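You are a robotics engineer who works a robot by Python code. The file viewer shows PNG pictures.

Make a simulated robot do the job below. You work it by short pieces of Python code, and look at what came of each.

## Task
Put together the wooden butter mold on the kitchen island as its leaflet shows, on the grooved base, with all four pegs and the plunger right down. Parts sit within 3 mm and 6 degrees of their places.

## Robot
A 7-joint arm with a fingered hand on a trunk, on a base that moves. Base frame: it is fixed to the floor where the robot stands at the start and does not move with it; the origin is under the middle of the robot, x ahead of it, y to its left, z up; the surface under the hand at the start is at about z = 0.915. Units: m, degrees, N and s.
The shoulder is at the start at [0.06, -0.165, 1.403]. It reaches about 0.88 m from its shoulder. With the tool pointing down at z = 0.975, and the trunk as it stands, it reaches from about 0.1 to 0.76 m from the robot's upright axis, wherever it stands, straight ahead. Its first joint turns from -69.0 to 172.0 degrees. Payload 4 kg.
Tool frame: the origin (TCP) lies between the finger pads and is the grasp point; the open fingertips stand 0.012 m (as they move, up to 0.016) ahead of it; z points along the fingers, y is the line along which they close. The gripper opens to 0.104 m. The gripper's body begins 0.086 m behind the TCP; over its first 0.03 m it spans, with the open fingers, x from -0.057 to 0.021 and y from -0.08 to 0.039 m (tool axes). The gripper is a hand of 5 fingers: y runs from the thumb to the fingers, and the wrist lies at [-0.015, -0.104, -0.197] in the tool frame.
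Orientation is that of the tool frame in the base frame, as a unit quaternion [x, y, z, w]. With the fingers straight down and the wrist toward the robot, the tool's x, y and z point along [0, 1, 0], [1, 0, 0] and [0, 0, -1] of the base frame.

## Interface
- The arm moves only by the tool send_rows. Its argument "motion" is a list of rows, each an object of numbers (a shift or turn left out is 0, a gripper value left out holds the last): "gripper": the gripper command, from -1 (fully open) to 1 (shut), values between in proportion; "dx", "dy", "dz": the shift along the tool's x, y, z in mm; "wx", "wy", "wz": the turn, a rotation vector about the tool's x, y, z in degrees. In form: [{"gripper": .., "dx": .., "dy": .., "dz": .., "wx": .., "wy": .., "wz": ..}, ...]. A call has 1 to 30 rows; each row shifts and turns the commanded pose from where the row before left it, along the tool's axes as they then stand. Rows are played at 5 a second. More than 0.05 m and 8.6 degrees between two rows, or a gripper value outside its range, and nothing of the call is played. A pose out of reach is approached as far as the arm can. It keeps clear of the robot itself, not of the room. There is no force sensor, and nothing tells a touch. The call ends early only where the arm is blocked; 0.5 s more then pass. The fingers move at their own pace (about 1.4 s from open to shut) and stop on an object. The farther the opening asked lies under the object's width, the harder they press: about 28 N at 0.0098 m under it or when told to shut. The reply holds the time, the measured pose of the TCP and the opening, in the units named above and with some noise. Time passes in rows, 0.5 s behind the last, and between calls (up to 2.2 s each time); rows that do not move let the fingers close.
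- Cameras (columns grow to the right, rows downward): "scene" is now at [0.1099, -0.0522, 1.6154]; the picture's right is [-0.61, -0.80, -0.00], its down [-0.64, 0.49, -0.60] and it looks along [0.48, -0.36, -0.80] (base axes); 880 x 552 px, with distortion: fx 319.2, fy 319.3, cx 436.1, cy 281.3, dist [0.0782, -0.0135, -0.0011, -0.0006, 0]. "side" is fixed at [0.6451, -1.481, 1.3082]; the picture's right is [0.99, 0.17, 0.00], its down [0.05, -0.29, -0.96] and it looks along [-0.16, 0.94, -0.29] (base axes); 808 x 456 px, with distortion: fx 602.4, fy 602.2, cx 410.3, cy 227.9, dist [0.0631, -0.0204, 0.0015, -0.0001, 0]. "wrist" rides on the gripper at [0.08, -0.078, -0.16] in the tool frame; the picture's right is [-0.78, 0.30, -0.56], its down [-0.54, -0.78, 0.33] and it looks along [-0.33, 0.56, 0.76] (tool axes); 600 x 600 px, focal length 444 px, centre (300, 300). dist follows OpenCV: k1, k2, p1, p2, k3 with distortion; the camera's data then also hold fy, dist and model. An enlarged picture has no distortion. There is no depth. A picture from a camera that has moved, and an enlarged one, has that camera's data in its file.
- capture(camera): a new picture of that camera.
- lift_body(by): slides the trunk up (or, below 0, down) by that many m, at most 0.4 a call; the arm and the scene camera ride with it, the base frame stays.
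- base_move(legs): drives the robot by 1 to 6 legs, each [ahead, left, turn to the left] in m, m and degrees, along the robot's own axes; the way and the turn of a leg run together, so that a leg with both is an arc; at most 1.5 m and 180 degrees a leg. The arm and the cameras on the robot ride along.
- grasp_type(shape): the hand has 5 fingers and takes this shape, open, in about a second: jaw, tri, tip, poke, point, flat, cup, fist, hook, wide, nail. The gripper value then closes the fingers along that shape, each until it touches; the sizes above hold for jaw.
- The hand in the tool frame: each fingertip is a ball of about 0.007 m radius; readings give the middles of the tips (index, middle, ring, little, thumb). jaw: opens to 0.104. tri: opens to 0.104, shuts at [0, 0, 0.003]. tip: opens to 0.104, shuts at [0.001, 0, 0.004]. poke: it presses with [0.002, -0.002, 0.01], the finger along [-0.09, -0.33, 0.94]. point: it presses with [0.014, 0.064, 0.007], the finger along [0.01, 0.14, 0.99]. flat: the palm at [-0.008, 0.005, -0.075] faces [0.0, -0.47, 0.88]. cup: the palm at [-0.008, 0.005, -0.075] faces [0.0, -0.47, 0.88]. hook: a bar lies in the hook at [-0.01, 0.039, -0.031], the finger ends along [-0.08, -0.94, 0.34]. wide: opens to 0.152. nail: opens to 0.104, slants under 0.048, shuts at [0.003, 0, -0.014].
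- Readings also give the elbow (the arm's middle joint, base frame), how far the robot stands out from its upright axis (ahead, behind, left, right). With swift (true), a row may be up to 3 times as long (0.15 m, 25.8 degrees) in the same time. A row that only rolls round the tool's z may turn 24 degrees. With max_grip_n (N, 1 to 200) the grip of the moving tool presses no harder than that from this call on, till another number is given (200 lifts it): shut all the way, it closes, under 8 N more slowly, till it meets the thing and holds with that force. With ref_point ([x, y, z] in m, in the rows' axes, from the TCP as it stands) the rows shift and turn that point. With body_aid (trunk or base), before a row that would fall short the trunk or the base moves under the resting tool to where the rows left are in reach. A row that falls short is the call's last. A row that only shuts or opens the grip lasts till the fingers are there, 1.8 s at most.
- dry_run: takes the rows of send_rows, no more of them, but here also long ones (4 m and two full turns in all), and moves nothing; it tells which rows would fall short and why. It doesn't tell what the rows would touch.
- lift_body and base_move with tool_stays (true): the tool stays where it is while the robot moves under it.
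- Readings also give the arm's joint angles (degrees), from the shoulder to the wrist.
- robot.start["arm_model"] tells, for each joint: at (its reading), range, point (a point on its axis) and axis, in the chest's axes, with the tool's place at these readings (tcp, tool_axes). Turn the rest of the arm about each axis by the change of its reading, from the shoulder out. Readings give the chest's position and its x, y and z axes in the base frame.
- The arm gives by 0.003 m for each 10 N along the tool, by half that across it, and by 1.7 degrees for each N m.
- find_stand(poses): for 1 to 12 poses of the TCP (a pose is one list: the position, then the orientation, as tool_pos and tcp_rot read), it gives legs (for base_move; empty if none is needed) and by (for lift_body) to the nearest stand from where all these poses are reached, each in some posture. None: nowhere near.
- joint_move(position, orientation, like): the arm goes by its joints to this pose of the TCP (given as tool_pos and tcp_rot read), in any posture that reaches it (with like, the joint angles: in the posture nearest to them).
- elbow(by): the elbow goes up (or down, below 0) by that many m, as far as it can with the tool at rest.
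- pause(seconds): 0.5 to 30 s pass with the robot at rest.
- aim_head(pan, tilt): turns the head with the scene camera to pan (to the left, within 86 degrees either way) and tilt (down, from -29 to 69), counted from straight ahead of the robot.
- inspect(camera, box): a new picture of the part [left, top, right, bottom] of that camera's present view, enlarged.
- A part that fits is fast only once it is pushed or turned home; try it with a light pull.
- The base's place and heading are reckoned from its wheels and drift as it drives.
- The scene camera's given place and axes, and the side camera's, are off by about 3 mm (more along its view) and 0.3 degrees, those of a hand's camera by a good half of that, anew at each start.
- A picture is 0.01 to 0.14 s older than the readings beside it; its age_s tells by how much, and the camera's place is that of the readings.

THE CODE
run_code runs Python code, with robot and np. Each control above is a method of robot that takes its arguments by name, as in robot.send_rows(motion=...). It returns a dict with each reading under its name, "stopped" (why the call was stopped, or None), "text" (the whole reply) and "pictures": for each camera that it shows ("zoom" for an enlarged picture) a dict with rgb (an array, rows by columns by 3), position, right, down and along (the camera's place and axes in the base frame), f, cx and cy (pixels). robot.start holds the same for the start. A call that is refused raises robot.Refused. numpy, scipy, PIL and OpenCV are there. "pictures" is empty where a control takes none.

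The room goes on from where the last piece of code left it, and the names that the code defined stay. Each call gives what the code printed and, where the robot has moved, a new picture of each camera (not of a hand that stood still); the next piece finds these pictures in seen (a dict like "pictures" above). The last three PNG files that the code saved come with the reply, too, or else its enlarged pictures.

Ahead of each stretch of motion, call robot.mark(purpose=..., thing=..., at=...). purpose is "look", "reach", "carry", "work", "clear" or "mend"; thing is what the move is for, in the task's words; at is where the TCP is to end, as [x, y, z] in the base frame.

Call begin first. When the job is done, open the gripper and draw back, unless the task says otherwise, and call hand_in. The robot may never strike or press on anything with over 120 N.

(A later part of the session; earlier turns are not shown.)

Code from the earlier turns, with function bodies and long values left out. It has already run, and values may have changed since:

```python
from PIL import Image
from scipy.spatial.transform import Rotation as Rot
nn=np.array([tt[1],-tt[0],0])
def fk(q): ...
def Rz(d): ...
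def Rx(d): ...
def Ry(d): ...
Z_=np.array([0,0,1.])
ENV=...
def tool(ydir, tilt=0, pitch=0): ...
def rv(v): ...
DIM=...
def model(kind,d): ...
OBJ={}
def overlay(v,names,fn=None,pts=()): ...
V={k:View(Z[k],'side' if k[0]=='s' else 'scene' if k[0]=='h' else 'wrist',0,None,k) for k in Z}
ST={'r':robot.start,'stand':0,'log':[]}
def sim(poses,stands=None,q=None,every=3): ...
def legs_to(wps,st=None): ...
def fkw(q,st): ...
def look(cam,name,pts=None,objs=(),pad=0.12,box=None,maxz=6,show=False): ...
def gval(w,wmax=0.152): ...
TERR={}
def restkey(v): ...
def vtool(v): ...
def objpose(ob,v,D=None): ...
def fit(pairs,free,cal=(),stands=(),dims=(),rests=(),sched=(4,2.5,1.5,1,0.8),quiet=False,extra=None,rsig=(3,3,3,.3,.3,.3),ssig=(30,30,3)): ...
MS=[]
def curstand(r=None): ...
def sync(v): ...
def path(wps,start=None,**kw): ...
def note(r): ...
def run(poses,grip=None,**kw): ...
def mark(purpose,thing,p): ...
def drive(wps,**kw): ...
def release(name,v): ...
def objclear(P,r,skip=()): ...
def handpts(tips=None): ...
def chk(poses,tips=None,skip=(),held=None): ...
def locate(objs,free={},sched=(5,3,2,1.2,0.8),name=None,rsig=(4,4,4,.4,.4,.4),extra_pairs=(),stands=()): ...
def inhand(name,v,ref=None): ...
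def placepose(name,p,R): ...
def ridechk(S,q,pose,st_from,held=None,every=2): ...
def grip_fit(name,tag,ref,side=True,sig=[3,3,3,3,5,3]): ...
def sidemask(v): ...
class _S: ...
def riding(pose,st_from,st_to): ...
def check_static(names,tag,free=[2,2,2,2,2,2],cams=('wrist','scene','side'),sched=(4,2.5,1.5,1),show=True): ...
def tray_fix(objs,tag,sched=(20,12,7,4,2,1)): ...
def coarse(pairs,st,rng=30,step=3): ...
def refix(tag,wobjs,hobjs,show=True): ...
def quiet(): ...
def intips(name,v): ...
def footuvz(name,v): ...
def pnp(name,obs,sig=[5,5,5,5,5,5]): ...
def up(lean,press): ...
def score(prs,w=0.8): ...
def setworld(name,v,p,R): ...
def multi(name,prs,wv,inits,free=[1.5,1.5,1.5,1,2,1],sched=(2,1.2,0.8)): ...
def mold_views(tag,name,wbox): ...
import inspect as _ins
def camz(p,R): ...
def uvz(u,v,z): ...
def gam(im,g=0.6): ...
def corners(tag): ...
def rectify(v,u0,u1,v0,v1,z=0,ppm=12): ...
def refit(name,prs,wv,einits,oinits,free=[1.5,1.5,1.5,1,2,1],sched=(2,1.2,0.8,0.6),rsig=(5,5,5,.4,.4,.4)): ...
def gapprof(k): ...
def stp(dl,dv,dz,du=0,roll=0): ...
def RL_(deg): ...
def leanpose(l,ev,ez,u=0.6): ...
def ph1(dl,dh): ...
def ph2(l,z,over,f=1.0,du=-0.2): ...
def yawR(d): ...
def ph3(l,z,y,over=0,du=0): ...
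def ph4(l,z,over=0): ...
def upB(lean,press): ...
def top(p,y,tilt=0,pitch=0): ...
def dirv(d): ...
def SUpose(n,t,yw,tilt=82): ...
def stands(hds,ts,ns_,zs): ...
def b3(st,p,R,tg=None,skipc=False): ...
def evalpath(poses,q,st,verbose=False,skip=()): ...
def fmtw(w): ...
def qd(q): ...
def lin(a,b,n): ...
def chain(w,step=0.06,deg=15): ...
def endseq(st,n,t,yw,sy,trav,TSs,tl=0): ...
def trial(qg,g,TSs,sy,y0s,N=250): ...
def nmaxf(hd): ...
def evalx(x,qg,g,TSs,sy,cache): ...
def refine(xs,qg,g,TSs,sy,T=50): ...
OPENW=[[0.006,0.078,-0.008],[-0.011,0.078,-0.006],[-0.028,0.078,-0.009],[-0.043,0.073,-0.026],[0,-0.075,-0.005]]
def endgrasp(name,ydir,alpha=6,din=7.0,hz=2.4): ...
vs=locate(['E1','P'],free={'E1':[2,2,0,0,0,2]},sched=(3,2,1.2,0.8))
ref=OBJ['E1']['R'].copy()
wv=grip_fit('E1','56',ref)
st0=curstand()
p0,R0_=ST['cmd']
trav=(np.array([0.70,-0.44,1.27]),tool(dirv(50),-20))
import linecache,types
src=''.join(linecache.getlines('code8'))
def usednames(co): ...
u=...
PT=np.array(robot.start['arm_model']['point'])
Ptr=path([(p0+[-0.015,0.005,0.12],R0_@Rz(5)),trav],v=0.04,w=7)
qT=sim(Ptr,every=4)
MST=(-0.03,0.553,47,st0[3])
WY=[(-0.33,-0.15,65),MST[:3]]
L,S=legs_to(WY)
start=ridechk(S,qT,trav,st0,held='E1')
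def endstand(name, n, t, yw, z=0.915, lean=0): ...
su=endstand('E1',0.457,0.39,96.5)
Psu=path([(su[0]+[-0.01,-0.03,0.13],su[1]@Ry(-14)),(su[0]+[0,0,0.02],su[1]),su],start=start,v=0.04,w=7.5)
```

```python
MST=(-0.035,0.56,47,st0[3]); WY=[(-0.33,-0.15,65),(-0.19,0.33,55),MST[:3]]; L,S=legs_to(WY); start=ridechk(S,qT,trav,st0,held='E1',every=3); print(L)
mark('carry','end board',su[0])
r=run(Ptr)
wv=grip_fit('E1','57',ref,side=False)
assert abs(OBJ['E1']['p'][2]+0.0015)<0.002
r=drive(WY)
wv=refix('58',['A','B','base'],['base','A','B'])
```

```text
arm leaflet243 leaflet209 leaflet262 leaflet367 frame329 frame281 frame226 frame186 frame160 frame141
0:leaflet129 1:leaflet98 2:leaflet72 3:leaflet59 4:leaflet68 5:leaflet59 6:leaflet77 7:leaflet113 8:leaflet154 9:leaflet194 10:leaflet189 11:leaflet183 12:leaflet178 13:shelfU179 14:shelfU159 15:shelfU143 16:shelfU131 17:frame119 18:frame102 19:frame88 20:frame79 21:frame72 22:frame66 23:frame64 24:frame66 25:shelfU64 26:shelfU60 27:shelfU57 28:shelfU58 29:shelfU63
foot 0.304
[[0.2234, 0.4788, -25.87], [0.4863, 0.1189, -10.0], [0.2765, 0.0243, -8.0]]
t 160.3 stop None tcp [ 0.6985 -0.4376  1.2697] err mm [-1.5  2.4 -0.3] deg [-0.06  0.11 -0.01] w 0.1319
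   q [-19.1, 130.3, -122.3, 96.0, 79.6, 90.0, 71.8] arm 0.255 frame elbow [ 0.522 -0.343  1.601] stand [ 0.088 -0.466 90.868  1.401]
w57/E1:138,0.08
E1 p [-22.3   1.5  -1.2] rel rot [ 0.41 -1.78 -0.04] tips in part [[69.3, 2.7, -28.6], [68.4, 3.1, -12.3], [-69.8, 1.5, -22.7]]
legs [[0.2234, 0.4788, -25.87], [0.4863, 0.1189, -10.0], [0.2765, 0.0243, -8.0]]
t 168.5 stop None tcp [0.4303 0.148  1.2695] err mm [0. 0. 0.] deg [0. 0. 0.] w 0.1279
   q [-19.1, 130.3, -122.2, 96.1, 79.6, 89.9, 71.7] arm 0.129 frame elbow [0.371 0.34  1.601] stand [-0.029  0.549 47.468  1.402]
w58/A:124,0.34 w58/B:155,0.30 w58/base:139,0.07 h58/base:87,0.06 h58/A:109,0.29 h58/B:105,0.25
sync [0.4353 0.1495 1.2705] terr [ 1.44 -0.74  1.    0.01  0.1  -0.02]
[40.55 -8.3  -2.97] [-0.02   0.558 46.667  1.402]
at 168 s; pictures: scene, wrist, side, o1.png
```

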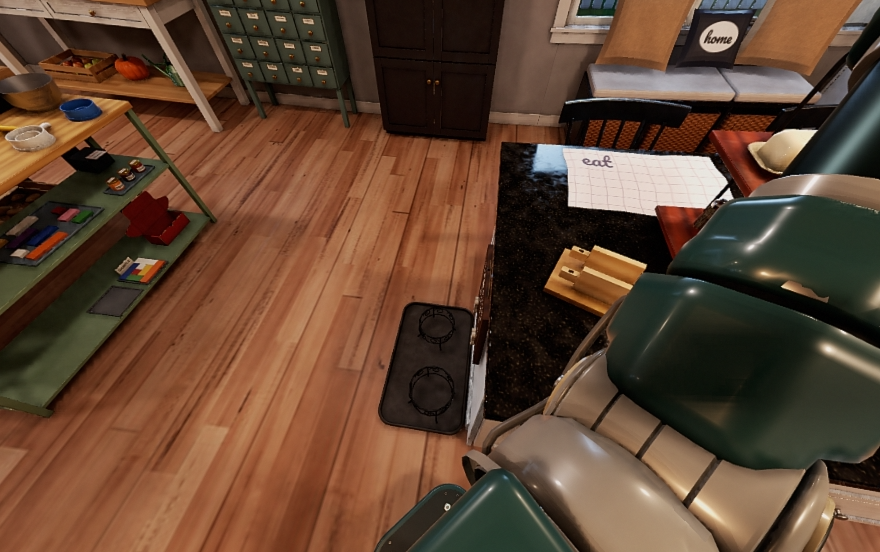

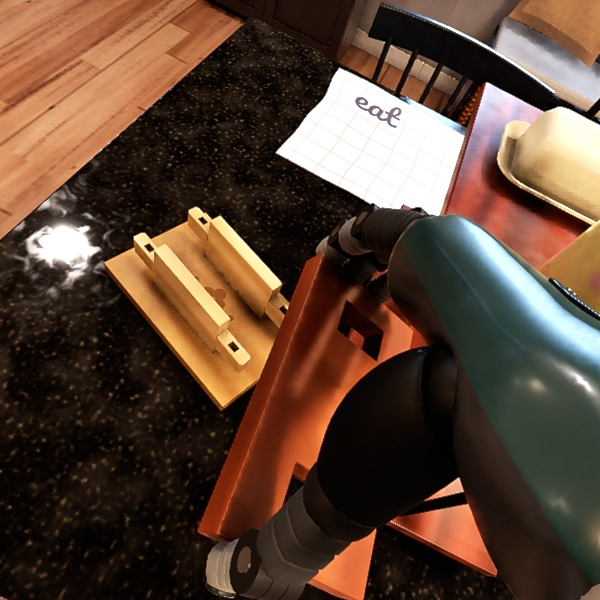

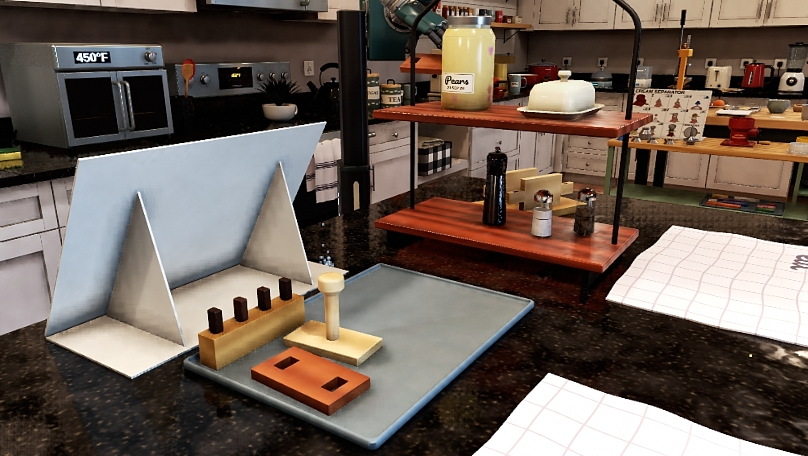

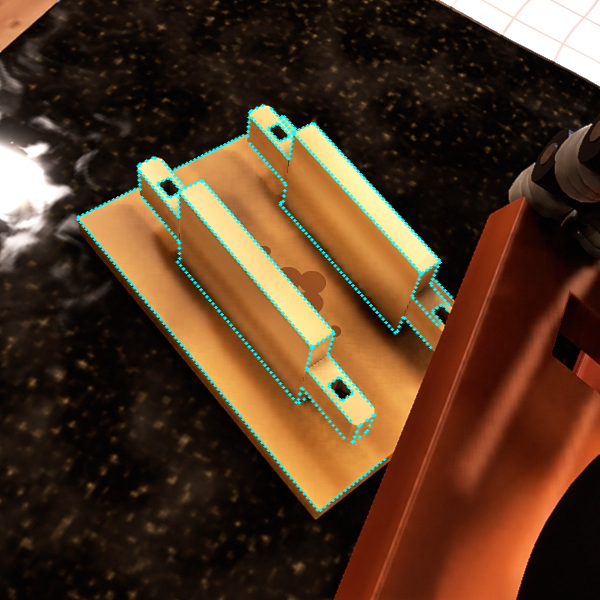

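```python
w_=grip_fit('E1','59',ref,side=False); print((np.array(ST['r']['fingertips'])*1e3).round(1).tolist()); overlay(w_,['E1'],'o1.png')
o=OBJ['E1']; print(((np.array(ST['r']['fingertips'])-o['p'])@o['R']*1e3).round(1))
```

```text
w59/E1:138,0.06
E1 p [-22.2   0.1  -0.7] rel rot [ 1.21 -1.35  0.2 ] tips in part [[70.1, 3.5, -29.4], [70.0, 2.5, -13.0], [-68.4, 1.5, -22.2]]
[[5.8, 70.7, -5.7], [-10.4, 70.3, -3.4], [-28.3, 68.3, -4.5], [-43.7, 65.2, -25.1], [0.7, -67.9, -4.8]]
[[ 70.1   3.5 -29.4]
 [ 70.    2.5 -13. ]
 [ 68.2   4.9   4.8]
 [ 65.1  26.7  18.6]
 [-68.4   1.5 -22.2]]
at 168 s; pictures: o1.png
```

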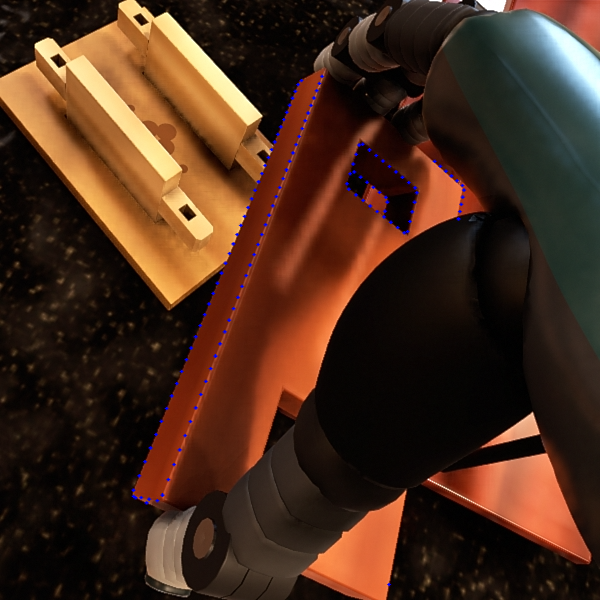

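```python
SUx=(0.457,0.39,96.5)
su=endstand('E1',*SUx,lean=1.5); print(su[0],np.degrees(np.arccos(-su[1][2,2])))
Psu=path([(su[0]+[-0.01,-0.03,0.13],su[1]@Ry(-14)),(su[0]+[0,0,0.012],su[1])],v=0.04,w=7.5); qS=sim(Psu,every=4); chk(Psu,held='E1')
mark('carry','end board',su[0])
r=run(Psu)
wv=look('wrist','w60',objs=['E1']); hv=look('scene','h60',objs=['E1','base']); sv=sidemask(look('side','s60',objs=['E1']))
fit([(wv,'E1'),(hv,'E1'),(hv,'base'),(hv,'A'),(hv,'B'),(sv,'E1')],{'E1':[1,1,1,1,1,1]},rests=[wv],stands=[ST['stand']],sched=(5,3,2,1),ssig=(1,1,0.1),rsig=(4,4,4,.4,.4,.4))
def endrep(name,v):
    p,R=objpose(OBJ[name],v); R=R if R[2,2]>0 else R@Rx(180)
    c=np.array([p+R@np.array([x,y,-0.035]) for x in (-.064,.064) for y in (-.007,.007)]); print(name,'centre',p.round(4),'foot z-0.915',((c[:,2]-0.915)*1e3).round(1),'Z',R[:,2].round(3),'yaw %.1f'%np.degrees(np.arctan2(R[1,0],R[0,0])))
endrep('E1',wv); print(TERR[restkey(wv)].round(2)); inhand('E1',wv,ref)
for v in (wv,hv,sv): overlay(v,['E1','base'],v.name+'.png')
```

```text
[0.4561 0.3939 0.972 ] 84.03068426684776
0 [0.436 0.166 1.265] [ -19  130 -121   97   79   91   73] e0.000 arm 0.126 frame hand 0.093 shelfU [0.38 0.34 1.6 ]
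4 [0.44  0.294 1.191] [ -15  122 -106  105   78   92   77] e0.000 arm 0.123 shelfU hand 0.103 shelfU [0.38 0.31 1.56]
8 [0.449 0.378 1.064] [ -7  94 -96  91  79  93  81] e0.000 arm 0.101 shelfU hand 0.103 shelfU [0.39 0.25 1.41]
11 [0.456 0.394 0.984] [ -5  76 -94  71  79  96  89] e0.000 arm 0.015 counter hand 0.092 shelfL [0.37 0.26 1.3 ]
0:shelfU61 1:shelfU78 2:shelfU92 3:shelfU89 4:shelfU98 5:shelfU94 6:shelfU83 7:shelfU86 8:B81 9:counter54 10:counter25 11:counter11
t 172.0 stop None tcp [0.4574 0.3929 0.9829] err mm [ 1.2 -1.  -1.1] deg [-0.14 -0.07  0.03] w 0.129
   q [-5.8, 76.3, -93.0, 71.1, 78.8, 95.2, 88.7] arm 0.015 counter elbow [0.37  0.256 1.302] stand [-0.02   0.558 46.667  1.401]
w60/E1:135,0.21 h60/E1:141,0.13 h60/base:98,0.11 h60/A:165,0.30 h60/B:164,0.26
E1 centre [0.4572 0.3914 0.9619] foot z-0.915 [11.9 11.9 11.9 11.8] Z [-0.     0.003  1.   ] yaw 6.6
[-0.3   0.98  2.01 -0.15  0.03  0.05]
E1 p [-22.3   0.2  -1.2] rel rot [1.26 0.32 0.32] tips in part [[70.4, 2.5, -30.0], [69.8, 1.7, -13.3], [-68.4, -0.4, -21.0]]
at 172 s; pictures: scene, wrist, side, w60.png, h60.png, s60.png
```

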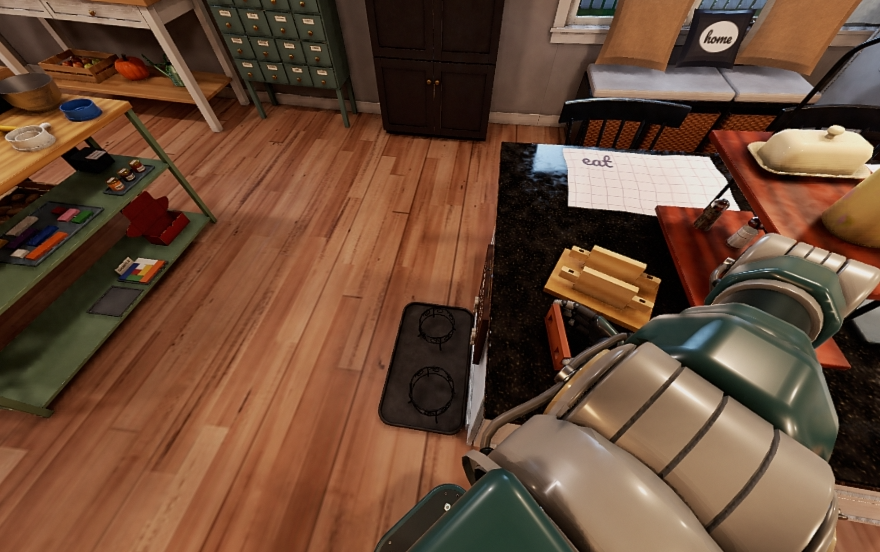

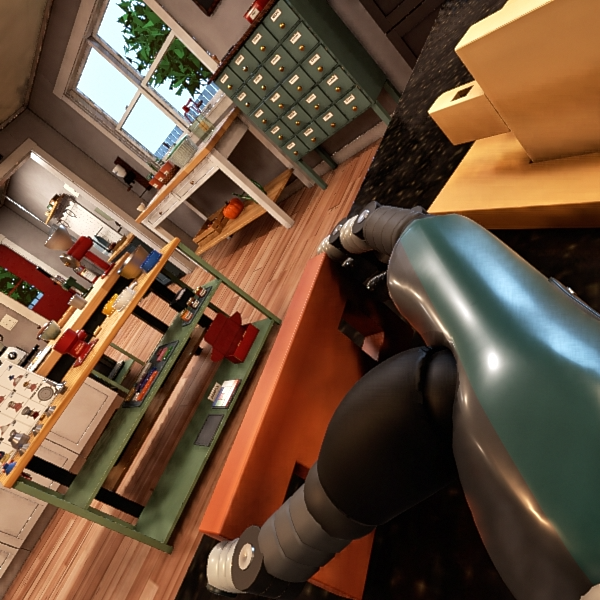

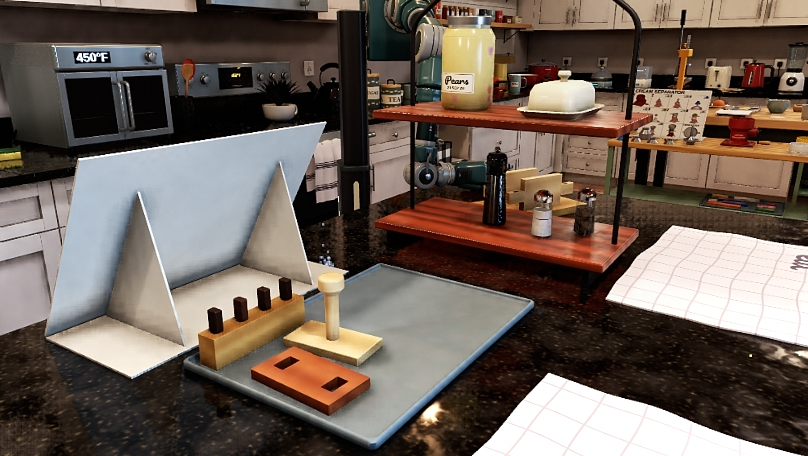

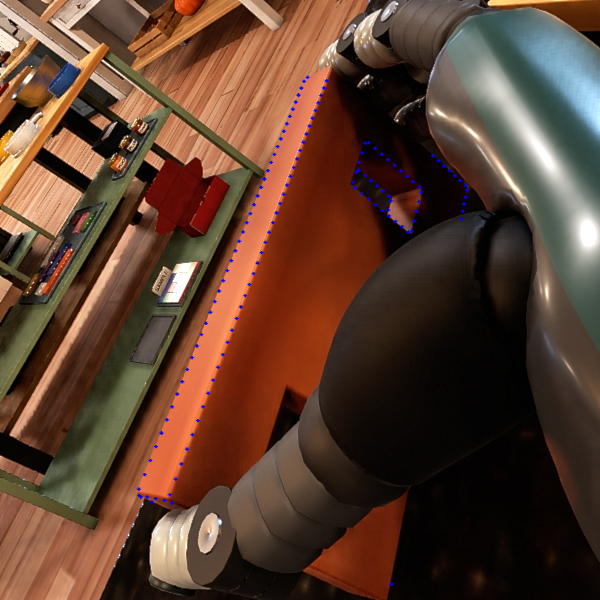

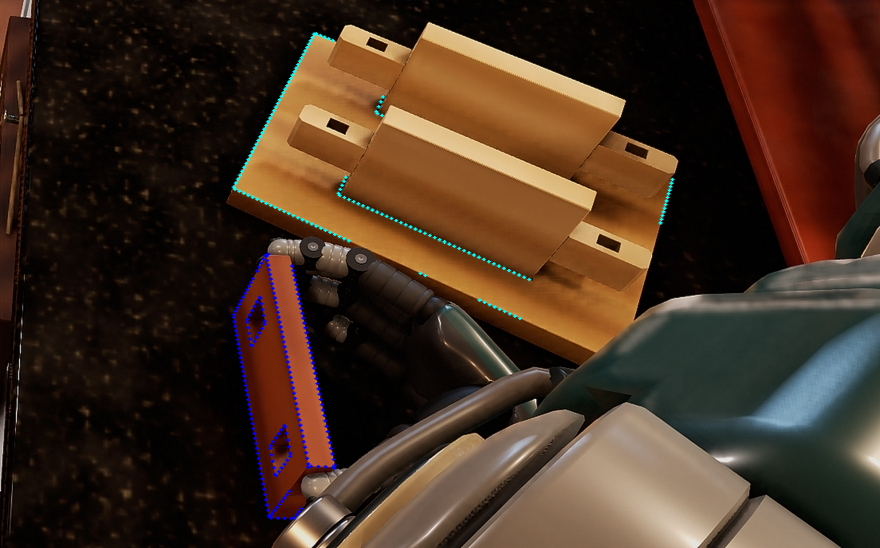

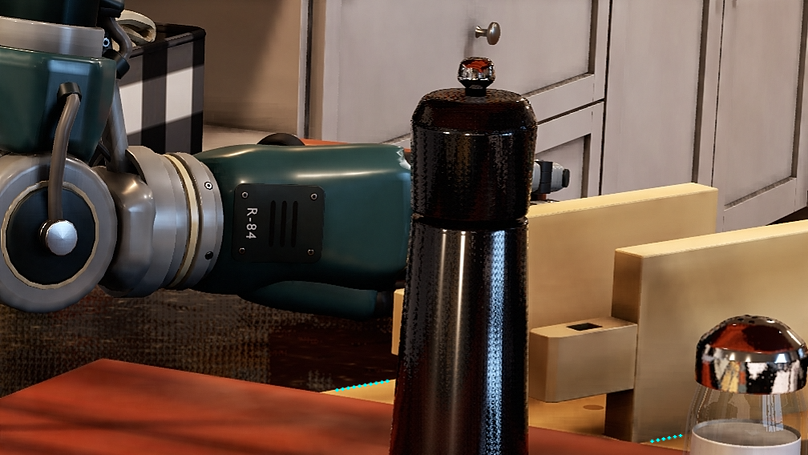

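```python
sync(wv); p,R=ST['cmd']; p1=p-[0,0,0.0124]
r=run(path([(p1,R)],v=0.005))
wv=look('wrist','w61',objs=['E1']); hv=look('scene','h61',objs=['E1','base'])
fit([(wv,'E1'),(hv,'E1'),(hv,'base'),(hv,'A'),(hv,'B')],{'E1':[1,1,1,1,1,1]},rests=[wv],stands=[ST['stand']],sched=(3,2,1),ssig=(1,1,0.1),rsig=(4,4,4,.4,.4,.4))
endrep('E1',wv); inhand('E1',wv,ref); print('true-cmd',((vtool(wv)[0]-ST['cmd'][0])*1e3).round(1))
pp,RR=objpose(OBJ['E1'],wv); assert pp[2]<0.9515 and abs(RR[2,2])>0.998
mark('clear','end board',p1)
release('E1',wv)
r=run([(p1,R)],gval(0.144))
hv=look('scene','h62',objs=['E1','base']); wv=look('wrist','w62',objs=['E1'])
OBJ['E1']['p'][2]=0.95; a_=np.degrees(np.arctan2(OBJ['E1']['R'][1,0],OBJ['E1']['R'][0,0])); OBJ['E1']['R']=Rz(a_)
fit([(wv,'E1'),(hv,'E1'),(hv,'base'),(hv,'A'),(hv,'B')],{'E1':[3,3,0,0,0,2]},rests=[wv],stands=[ST['stand']],sched=(3,2,1),ssig=(1,1,0.1),rsig=(4,4,4,.4,.4,.4))
endrep('E1',wv); overlay(hv,['E1'],'o1.png'); print(TERR[restkey(wv)].round(2))
```

```text
sync [0.4562 0.3949 0.9839] terr [-0.3   0.98  2.01 -0.15  0.03  0.05]
t 173.3 stop None tcp [0.4552 0.3948 0.975 ] err mm [-1.  -0.1  3.5] deg [ 0.21 -0.1   0.04] w 0.1291
   q [-5.9, 74.2, -92.8, 68.2, 78.9, 95.4, 89.3] arm 0.003 counter elbow [0.367 0.258 1.289] stand [-0.019  0.559 46.623  1.4  ]
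w61/E1:129,0.19 h61/E1:137,0.12 h61/base:117,0.07 h61/A:163,0.30 h61/B:157,0.27
E1 centre [0.4557 0.3915 0.9534] foot z-0.915 [3.4 3.4 3.3 3.3] Z [ 0.001 -0.     1.   ] yaw 6.5
E1 p [-21.6   0.3  -1.1] rel rot [1.19 0.47 0.5 ] tips in part [[70.3, 2.5, -29.4], [70.5, 2.3, -12.8], [-69.1, 0.2, -21.9]]
true-cmd [-1.6 -0.1  3.1]
Traceback (most recent call last):
  File "code127", line 7, in <module>
    pp,RR=objpose(OBJ['E1'],wv); assert pp[2]<0.9515 and abs(RR[2,2])>0.998
                                        ^^^^^^^^^^^^^^^^^^^^^^^^^^^^^^^^^^^
AssertionError
at 173 s; pictures: scene, wrist, side, 723_zoom.png, 725_zoom.png
```

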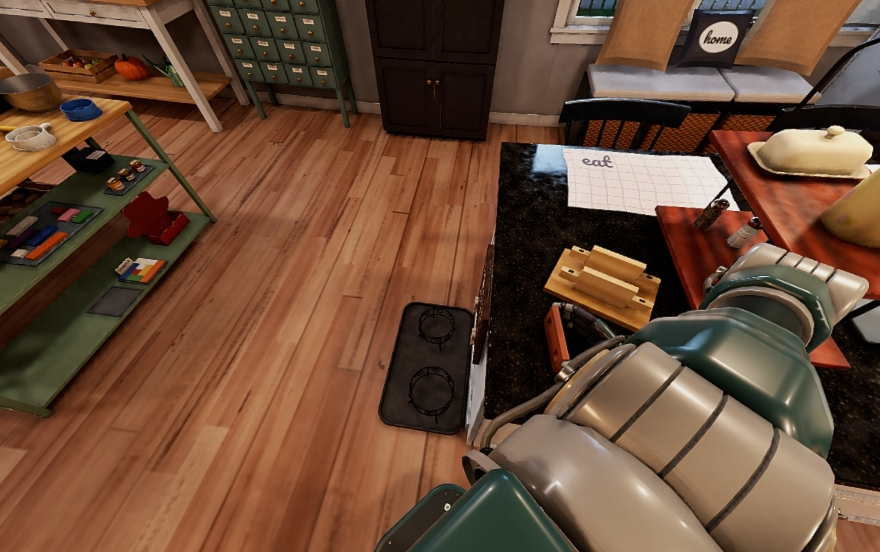

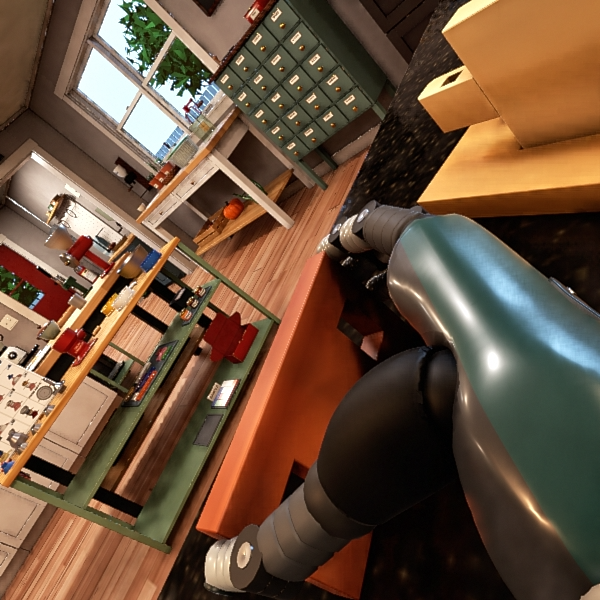

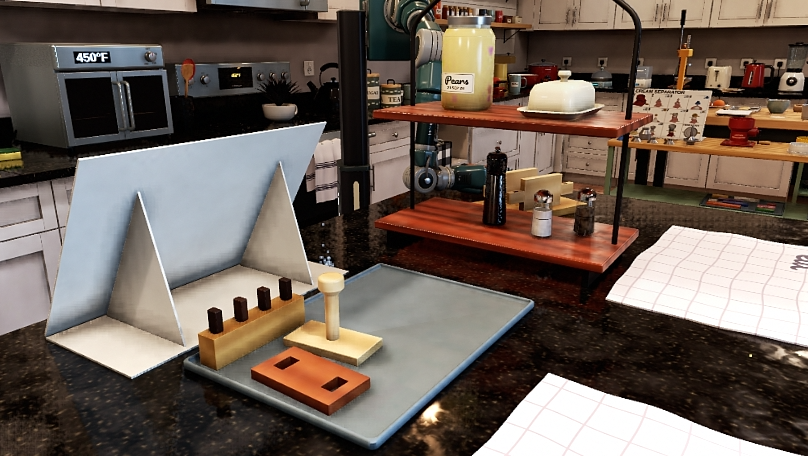

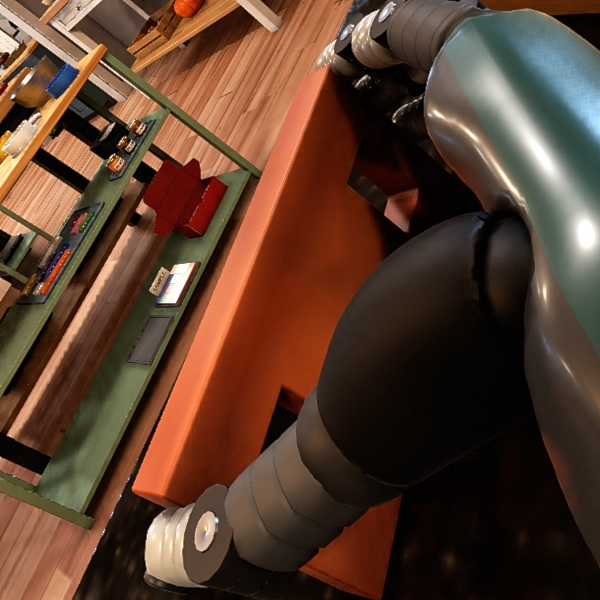

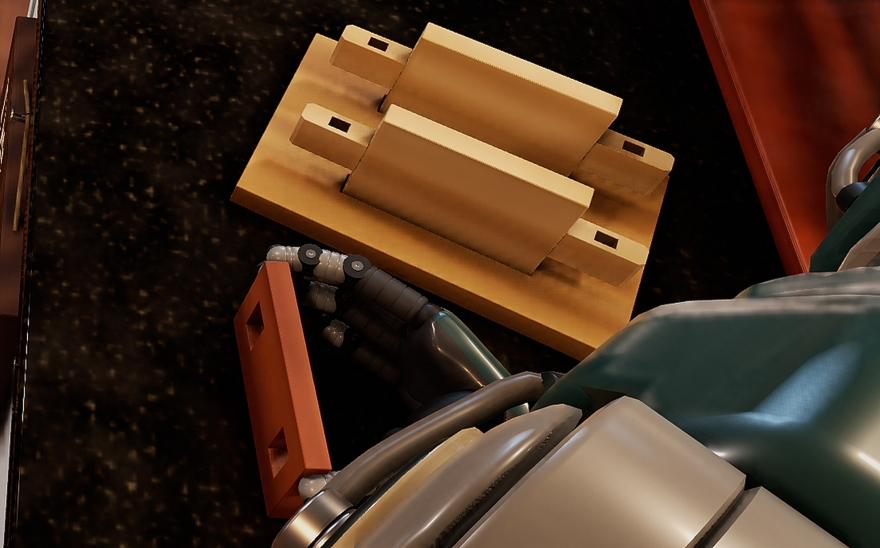

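```python
wb=look('wrist','wb61',box=[380,0,600,220])
fit([(wv,'E1'),(wb,'base'),(wb,'B'),(hv,'E1'),(hv,'base'),(hv,'A'),(hv,'B')],{'E1':[1,1,1,1,1,1]},rests=[wv],stands=[ST['stand']],sched=(5,3,2,1),ssig=(1,1,0.1),rsig=(4,4,4,.4,.4,.4))
endrep('E1',wv); print(TERR[restkey(wv)].round(2),vtool(wv)[0]); overlay(wb,['base','B'],'o1.png',pts=[uvz(u,-80,z) for u in (120,100,80,60,40) for z in (-19,)])
for l in ST['log'][-3:]: print(l['time_s'],l['tool_pos'],l['chest position'],l['joint angles'], fkw(np.radians(l['joint angles']),(0,0,0,l['chest position'][2]))[0][2])
h2=look('scene','h61b',pts=[objpose(OBJ['E1'],wv)[0]+[-0.06,0,-0.035]],maxz=6); Image.fromarray(gam(h2.rgb,0.45)).save('o2.png')
```

```text
w61/E1:128,0.21 wb61/base:47,0.05 wb61/B:92,0.13 h61/E1:137,0.14 h61/base:117,0.06 h61/A:163,0.29 h61/B:159,0.27
E1 centre [0.457  0.3909 0.9513] foot z-0.915 [1.3 1.4 1.3 1.3] Z [ 0.001 -0.002  1.   ] yaw 6.5
[ 0.38  0.01 -0.33 -0.02  0.04 -0.04] [0.4559 0.3942 0.9727]
168.5 [0.4537, -0.0002, 1.2693] [0.1751, 0.5391, 1.4015] [-19.1, 130.3, -122.2, 96.1, 79.6, 89.9, 71.7] 1.2715760179425586
172.0 [0.5611, 0.2194, 0.982] [0.175, 0.5391, 1.4011] [-5.8, 76.3, -93.0, 71.1, 78.8, 95.2, 88.7] 0.9839564041754316
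173.3 [0.5592, 0.2196, 0.9717] [0.1745, 0.5399, 1.4003] [-5.9, 74.2, -92.8, 68.2, 78.9, 95.4, 89.3] 0.9724649600682997
at 173 s; pictures: o1.png, o2.png
```

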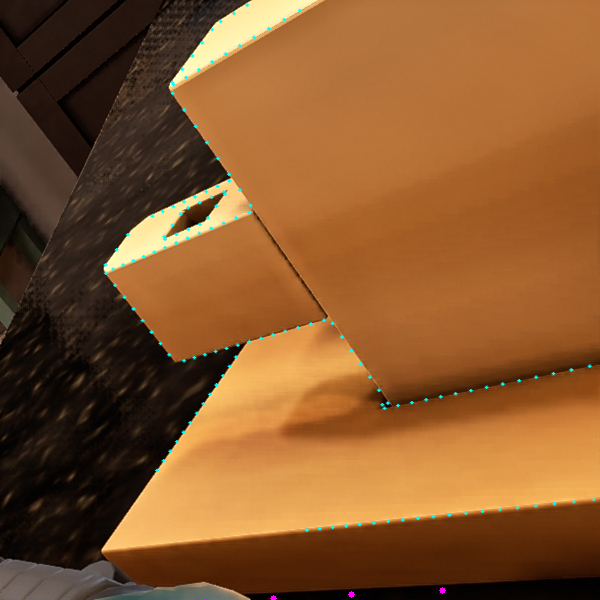

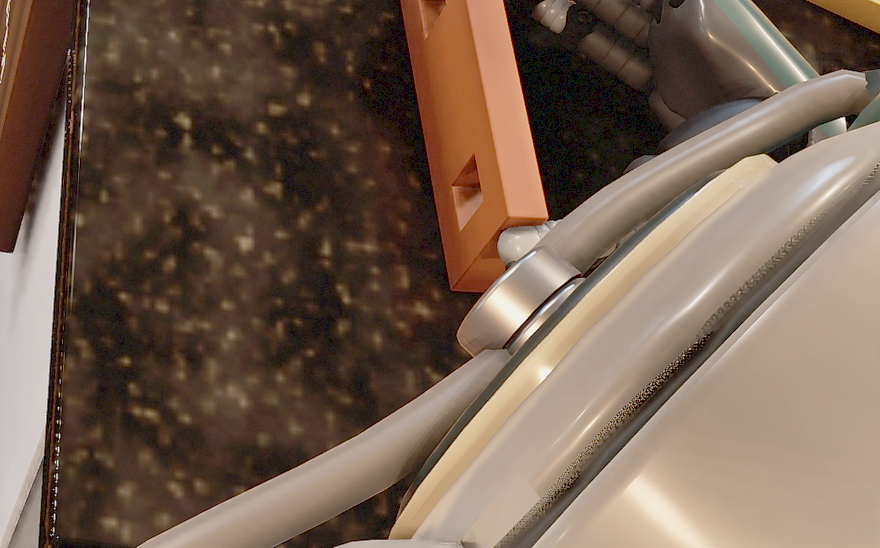

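```python
CNT=0.916
mark('clear','end board',p1)
release('E1',wv)
r=run([(p1+[0,0,0.0008],R)],gval(0.145))
hv=look('scene','h62',objs=['E1','base']); wv=look('wrist','w62',objs=['E1']); wb=look('wrist','wb62',box=[380,0,600,220])
TERR[restkey(wv)]=TERR[restkey(V['w61'])].copy()
OBJ['E1']['p'][2]=CNT+0.035; a_=np.degrees(np.arctan2(OBJ['E1']['R'][1,0],OBJ['E1']['R'][0,0])); OBJ['E1']['R']=Rz(a_)
fit([(wv,'E1'),(wb,'base'),(wb,'B'),(hv,'E1'),(hv,'base'),(hv,'A'),(hv,'B')],{'E1':[3,3,0,0,0,2]},rests=[wv],stands=[ST['stand']],sched=(3,2,1),ssig=(1,1,0.1),rsig=(4,4,4,.4,.4,.4))
endrep('E1',wv); overlay(hv,['E1'],'o1.png'); print(TERR[restkey(wv)].round(2)); sync(wv)
```

```text
t 174.5 stop None tcp [0.4557 0.3947 0.9736] err mm [-0.6 -0.2  1.2] deg [0.17 0.11 0.  ] w 0.1462
   q [-5.9, 74.1, -92.8, 68.2, 78.9, 95.3, 89.4] arm 0.003 counter elbow [0.366 0.259 1.288] stand [-0.019  0.559 46.568  1.4  ]
w62/E1:163,0.19 wb62/base:49,0.06 wb62/B:89,0.17 h62/E1:148,0.14 h62/base:116,0.06 h62/A:163,0.27 h62/B:160,0.27
E1 centre [0.4572 0.3908 0.951 ] foot z-0.915 [1. 1. 1. 1.] Z [0. 0. 1.] yaw 6.4
[-0.19  0.28 -0.62 -0.08 -0.02  0.01]
sync [0.4558 0.3944 0.971 ] terr [-0.19  0.28 -0.62 -0.08 -0.02  0.01]
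at 175 s; pictures: scene, wrist, side, o1.png
```

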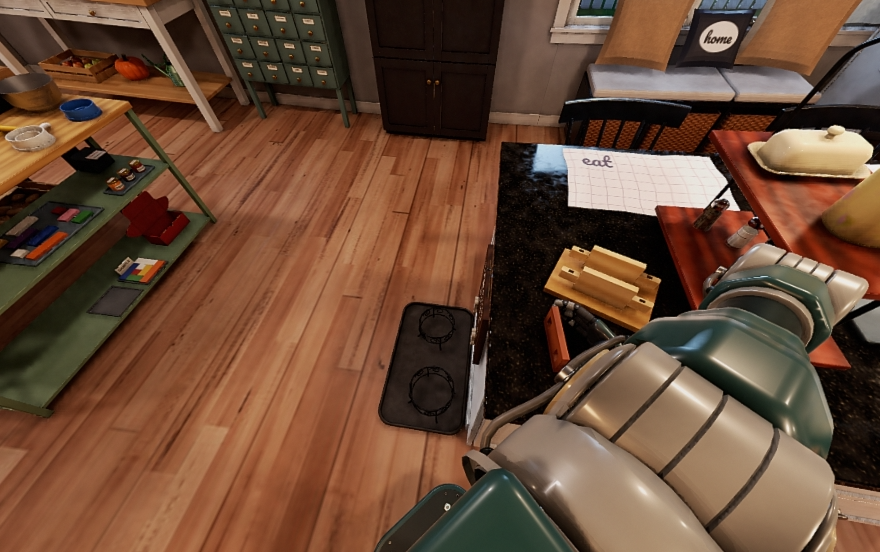

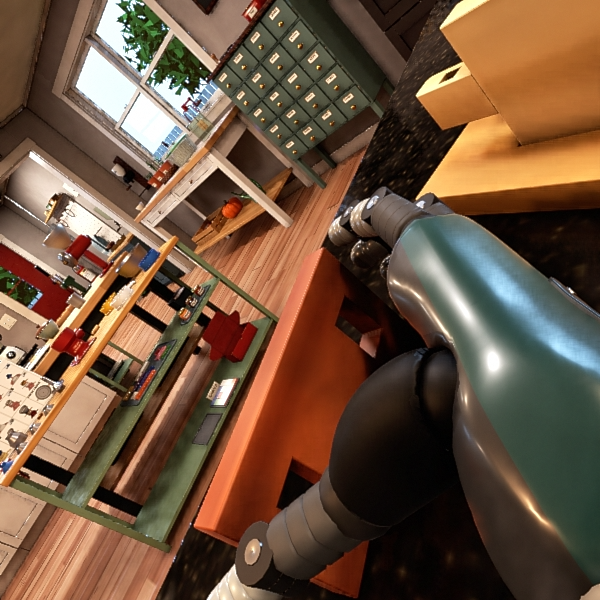

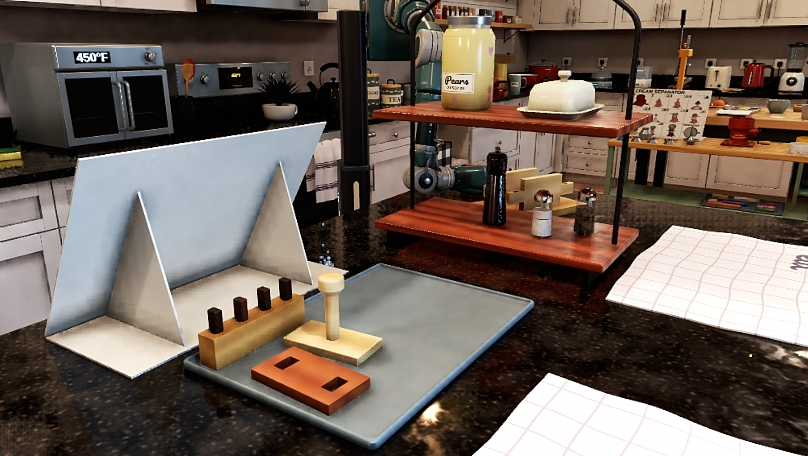

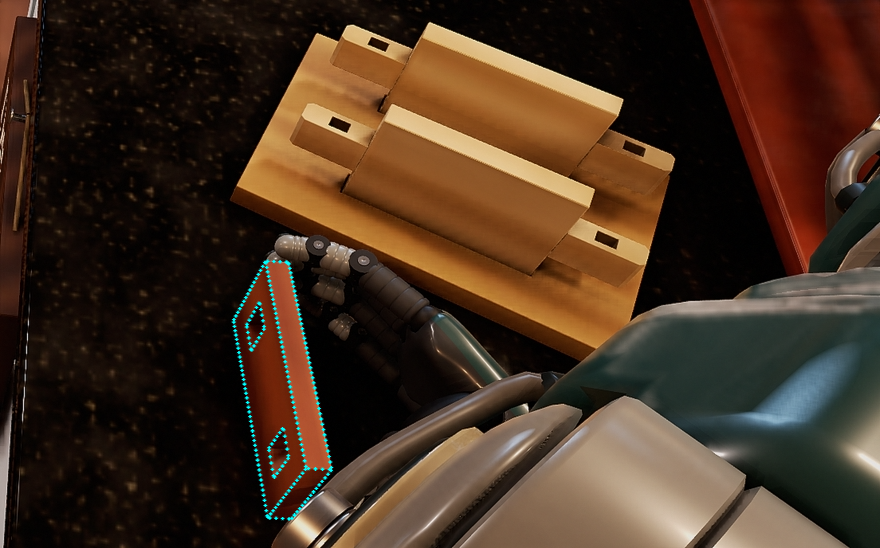

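```python
def topgrasp(name,ydir,h=42):
    o=OBJ[name]; y=o['R'][:,1]*np.sign(o['R'][:,1]@ydir); R=tool(y); return o['p']+[0,0,(h-35)/1e3]+R@np.array([0.001,0,0]),R
p0,R0_=ST['cmd']; d=dirv(96.5); tg=topgrasp('E1',d)
def slerpR(Ra,Rb,s): return rv(Rot.from_matrix(Rb@Ra.T).as_rotvec()*s)@Ra
over=(tg[0]+[0,0,0.075],tg[1])
Pw=path([(p0-0.014*d+[0,0,0.010],R0_@Ry(-2)),(p0-0.028*d+[0,0,0.05],slerpR(R0_,tg[1],0.17)),(tg[0]-0.015*d+[0,0,0.10],slerpR(R0_,tg[1],0.6)),over],v=0.04,w=8.2)
print(len(Pw)); chk(Pw,tips=OPENW); q=sim(Pw+[tg],every=3)
def objonly(poses,tips=None,skip=(),held=None):
    Pp,rr=handpts(tips)
    if held:
        o=OBJ[held];E=model(o['kind'],DIM)[0]; E=np.concatenate([E[:,0]+(E[:,1]-E[:,0])*s for s in (0,.25,.5,.75,1)]); Pp=np.r_[Pp,o['p']+E@o['R'].T]; rr=np.r_[rr,np.zeros(len(E))]
    out=[objclear(p+Pp@R.T,rr,skip) for p,R in poses]; print(' '.join('%s%.0f'%(a[1],a[0]*1e3) for a in out)); return min(a[0] for a in out)
m=objonly(Pw,OPENW); w_=evalpath(Pw+[tg],np.radians(ST['r']['joint angles']),curstand())[1]; print(fmtw(w_))
assert m>0.008 and w_['e']<0.001 and w_['jm']>8
mark('reach','end board',tg[0])
r=run(Pw)
r=robot.grasp_type(shape='tri'); note(r); print((np.array(r['fingertips'])*1e3).round(1).tolist())
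vs=locate(['E1'],sched=(4,2,1.2,0.8)); wv=vs[0]; overlay(wv,['E1'],'o1.png'); print(TERR[restkey(wv)].round(2))
```

```text
17
0:E17 1:E116 2:E123 3:E132 4:E143 5:shelfU39 6:shelfU28 7:shelfU25 8:shelfU32 9:shelfU44 10:shelfU57 11:shelfU73 12:E185 13:E184 14:E182 15:E180 16:E178
0 [0.457 0.381 0.981] [ -7  76 -93  69  80  96  89] e0.000 arm 0.019 counter hand 0.084 shelfL [0.37 0.25 1.3 ]
3 [0.459 0.367 1.025] [ -5  86 -94  71  67  96  78] e0.000 arm 0.066 shelfU hand 0.066 shelfL [0.38 0.25 1.36]
6 [0.459 0.37  1.048] [ -2  96 -91  77  53  88  65] e0.000 arm 0.032 shelfU hand 0.028 shelfU [0.39 0.25 1.42]
9 [0.458 0.376 1.058] [ -1 105 -86  86  41  75  53] e0.000 arm 0.048 shelfU hand 0.044 shelfU [0.38 0.26 1.47]
12 [0.457 0.382 1.052] [ -1 112 -80  95  31  59  41] e0.000 arm 0.095 shelfU hand 0.091 shelfU [0.38 0.27 1.51]
15 [0.456 0.39  1.036] [ -1 116 -75 105  24  41  30] e0.000 arm 0.146 shelfU hand 0.142 shelfU [0.37 0.28 1.53]
17 [0.456 0.391 0.958] [ -2 104 -73  98  21  35  27] e0.000 arm 0.147 shelfU hand 0.144 shelfU [0.39 0.26 1.46]
E17 E116 E123 E132 E143 E154 E164 E170 E176 E180 E183 E184 E185 E184 E182 E180 E178
e 0.000 arm 0.019 jm 18.403 selfc 0.254 hand 0.025
Traceback (most recent call last):
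  File "code130", line 15, in <module>
    assert m>0.008 and w_['e']<0.001 and w_['jm']>8
           ^^^^^^^^^^^^^^^^^^^^^^^^^^^^^^^^^^^^^^^^
AssertionError
at 175 s; pictures: none, as the robot has not moved
```

```python
Pw=path([(p0-0.014*d+[0,0,0.010],R0_@Ry(-2)),(p0-0.018*d+[0,0,0.05],slerpR(R0_,tg[1],0.17)),(tg[0]+0.005*d+[0,0,0.092],slerpR(R0_,tg[1],0.55)),over],v=0.04,w=8.2)
m=objonly(Pw,OPENW); w_=evalpath(Pw+[tg],np.radians(ST['r']['joint angles']),curstand())[1]; print(fmtw(w_))
assert m>0.006 and w_['e']<0.001 and w_['jm']>8 and w_['hand']>0.03
mark('reach','end board',tg[0])
r=run(Pw)
r=robot.grasp_type(shape='tri'); note(r); print((np.array(r['fingertips'])*1e3).round(1).tolist())
vs=locate(['E1'],sched=(4,2,1.2,0.8)); wv=vs[0]; overlay(wv,['E1'],'o1.png'); print(TERR[restkey(wv)].round(2))
```

```text
E17 E113 E118 E129 E139 E143 E147 E151 E155 E159 E164 E168 E171 E174 E177 E178 E178
e 0.000 arm 0.018 jm 19.308 selfc 0.253 hand 0.046
t 178.4 stop None tcp [0.457  0.3904 1.0334] err mm [ 0.8 -0.3  0.4] deg [ 0.02 -0.01  0.07] w 0.1459
   q [1.4, 115.6, -75.0, 105.9, 21.0, 37.5, 30.2] arm 0.154 shelfU elbow [0.371 0.273 1.532] stand [-0.019  0.559 46.551  1.403]
t 179.3 stop None tcp [0.4569 0.3905 1.0333] err mm [ 0.7 -0.3  0.3] deg [ 0.09  0.09 -0.  ] w 0.0973
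   q [1.3, 115.6, -75.0, 105.8, 21.0, 37.6, 30.2] arm 0.154 shelfU elbow [0.372 0.274 1.532] stand [-0.019  0.559 46.551  1.403]
[[9.8, 59.0, 2.4], [-9.2, 59.9, 3.8], [-25.2, -6.3, -49.8], [-37.1, -9.4, -55.8], [0.3, -59.5, 1.9]]
w242_0/E1:174,0.09
[-0.67  0.81 -2.27 -0.    0.02 -0.04]
at 179 s; pictures: scene, wrist, side, o1.png
```

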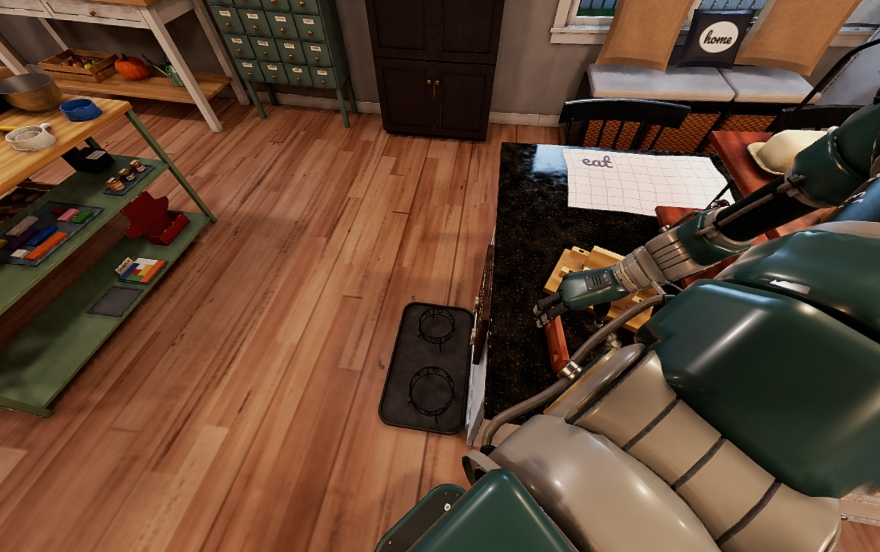

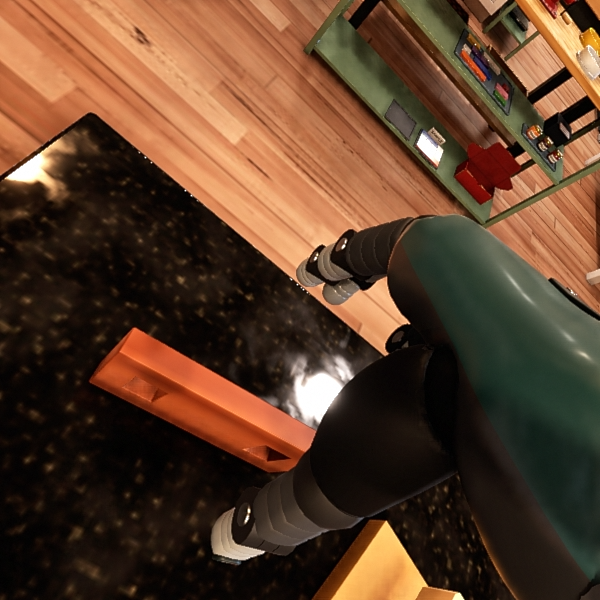

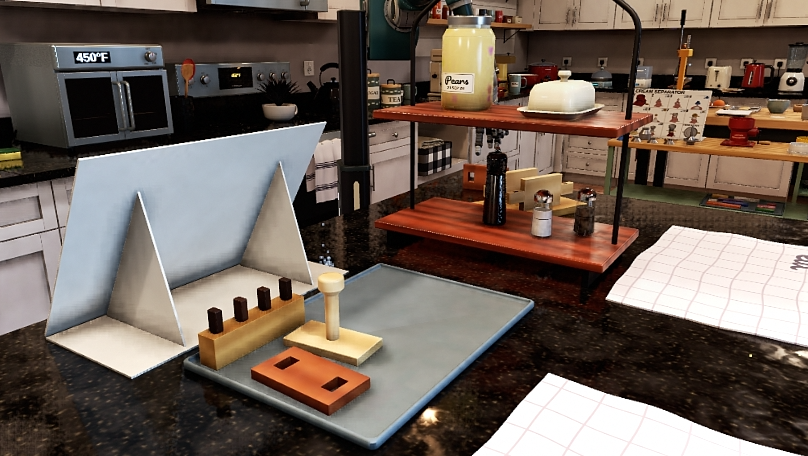

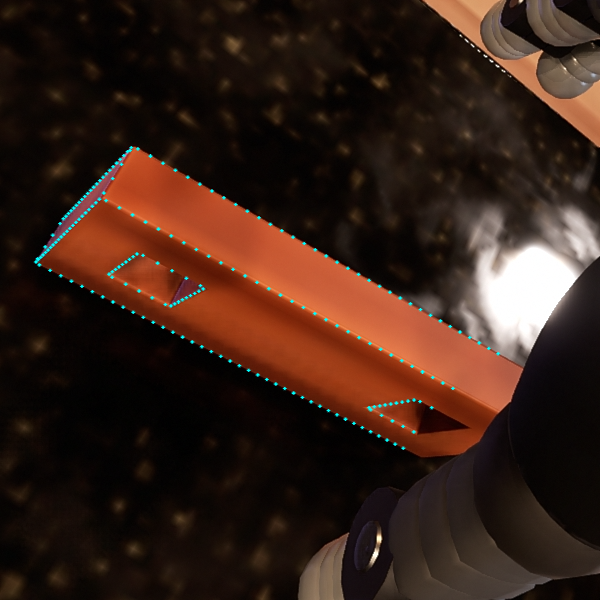

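```python
sync(wv); tg=topgrasp('E1',d,h=48); tg=(tg[0]-tg[1]@np.array([0.001,0,0]),tg[1])
Pd=path([tg],v=0.022,w=4); gj=lambda w: gval(w,0.104)
r=run(Pd,[gj(a) for a in np.linspace(0.07,0.028,len(Pd))])
vs=locate(['E1'],sched=(3,2,1.2,0.8)); wv=vs[0]; print('true-cmd',((vtool(wv)[0]-ST['cmd'][0])*1e3).round(1))
tp,tR=vtool(wv); o=OBJ['E1']; print(((tp+np.array(ST['r']['fingertips'])@tR.T-o['p'])@o['R']*1e3).round(1)); overlay(wv,['E1'],'o1.png')
s=look('side','s63',objs=['E1'],pad=0.8,show=True)
```

```text
sync [0.4564 0.3909 1.0316] terr [-0.67  0.81 -2.27 -0.    0.02 -0.04]
t 182.9 stop None tcp [0.4572 0.3909 0.9625] err mm [ 0.   0.1 -1.5] deg [-0.04 -0.14 -0.08] w 0.0305
   q [0.7, 104.6, -75.0, 98.7, 20.2, 33.8, 27.7] arm 0.149 shelfU elbow [0.387 0.262 1.47 ] stand [-0.019  0.559 46.551  1.403]
w243_0/E1:134,0.11
true-cmd [ 0.5 -0.1 -0.1]
[[ -6.8  21.7   8.4]
 [  9.5  21.5   8.9]
 [ 25.5  -7.3  67.7]
 [ 36.8  -8.6  75. ]
 [ -0.6 -23.8   9.9]]
at 183 s; pictures: scene, wrist, side, o1.png, s63.png
```

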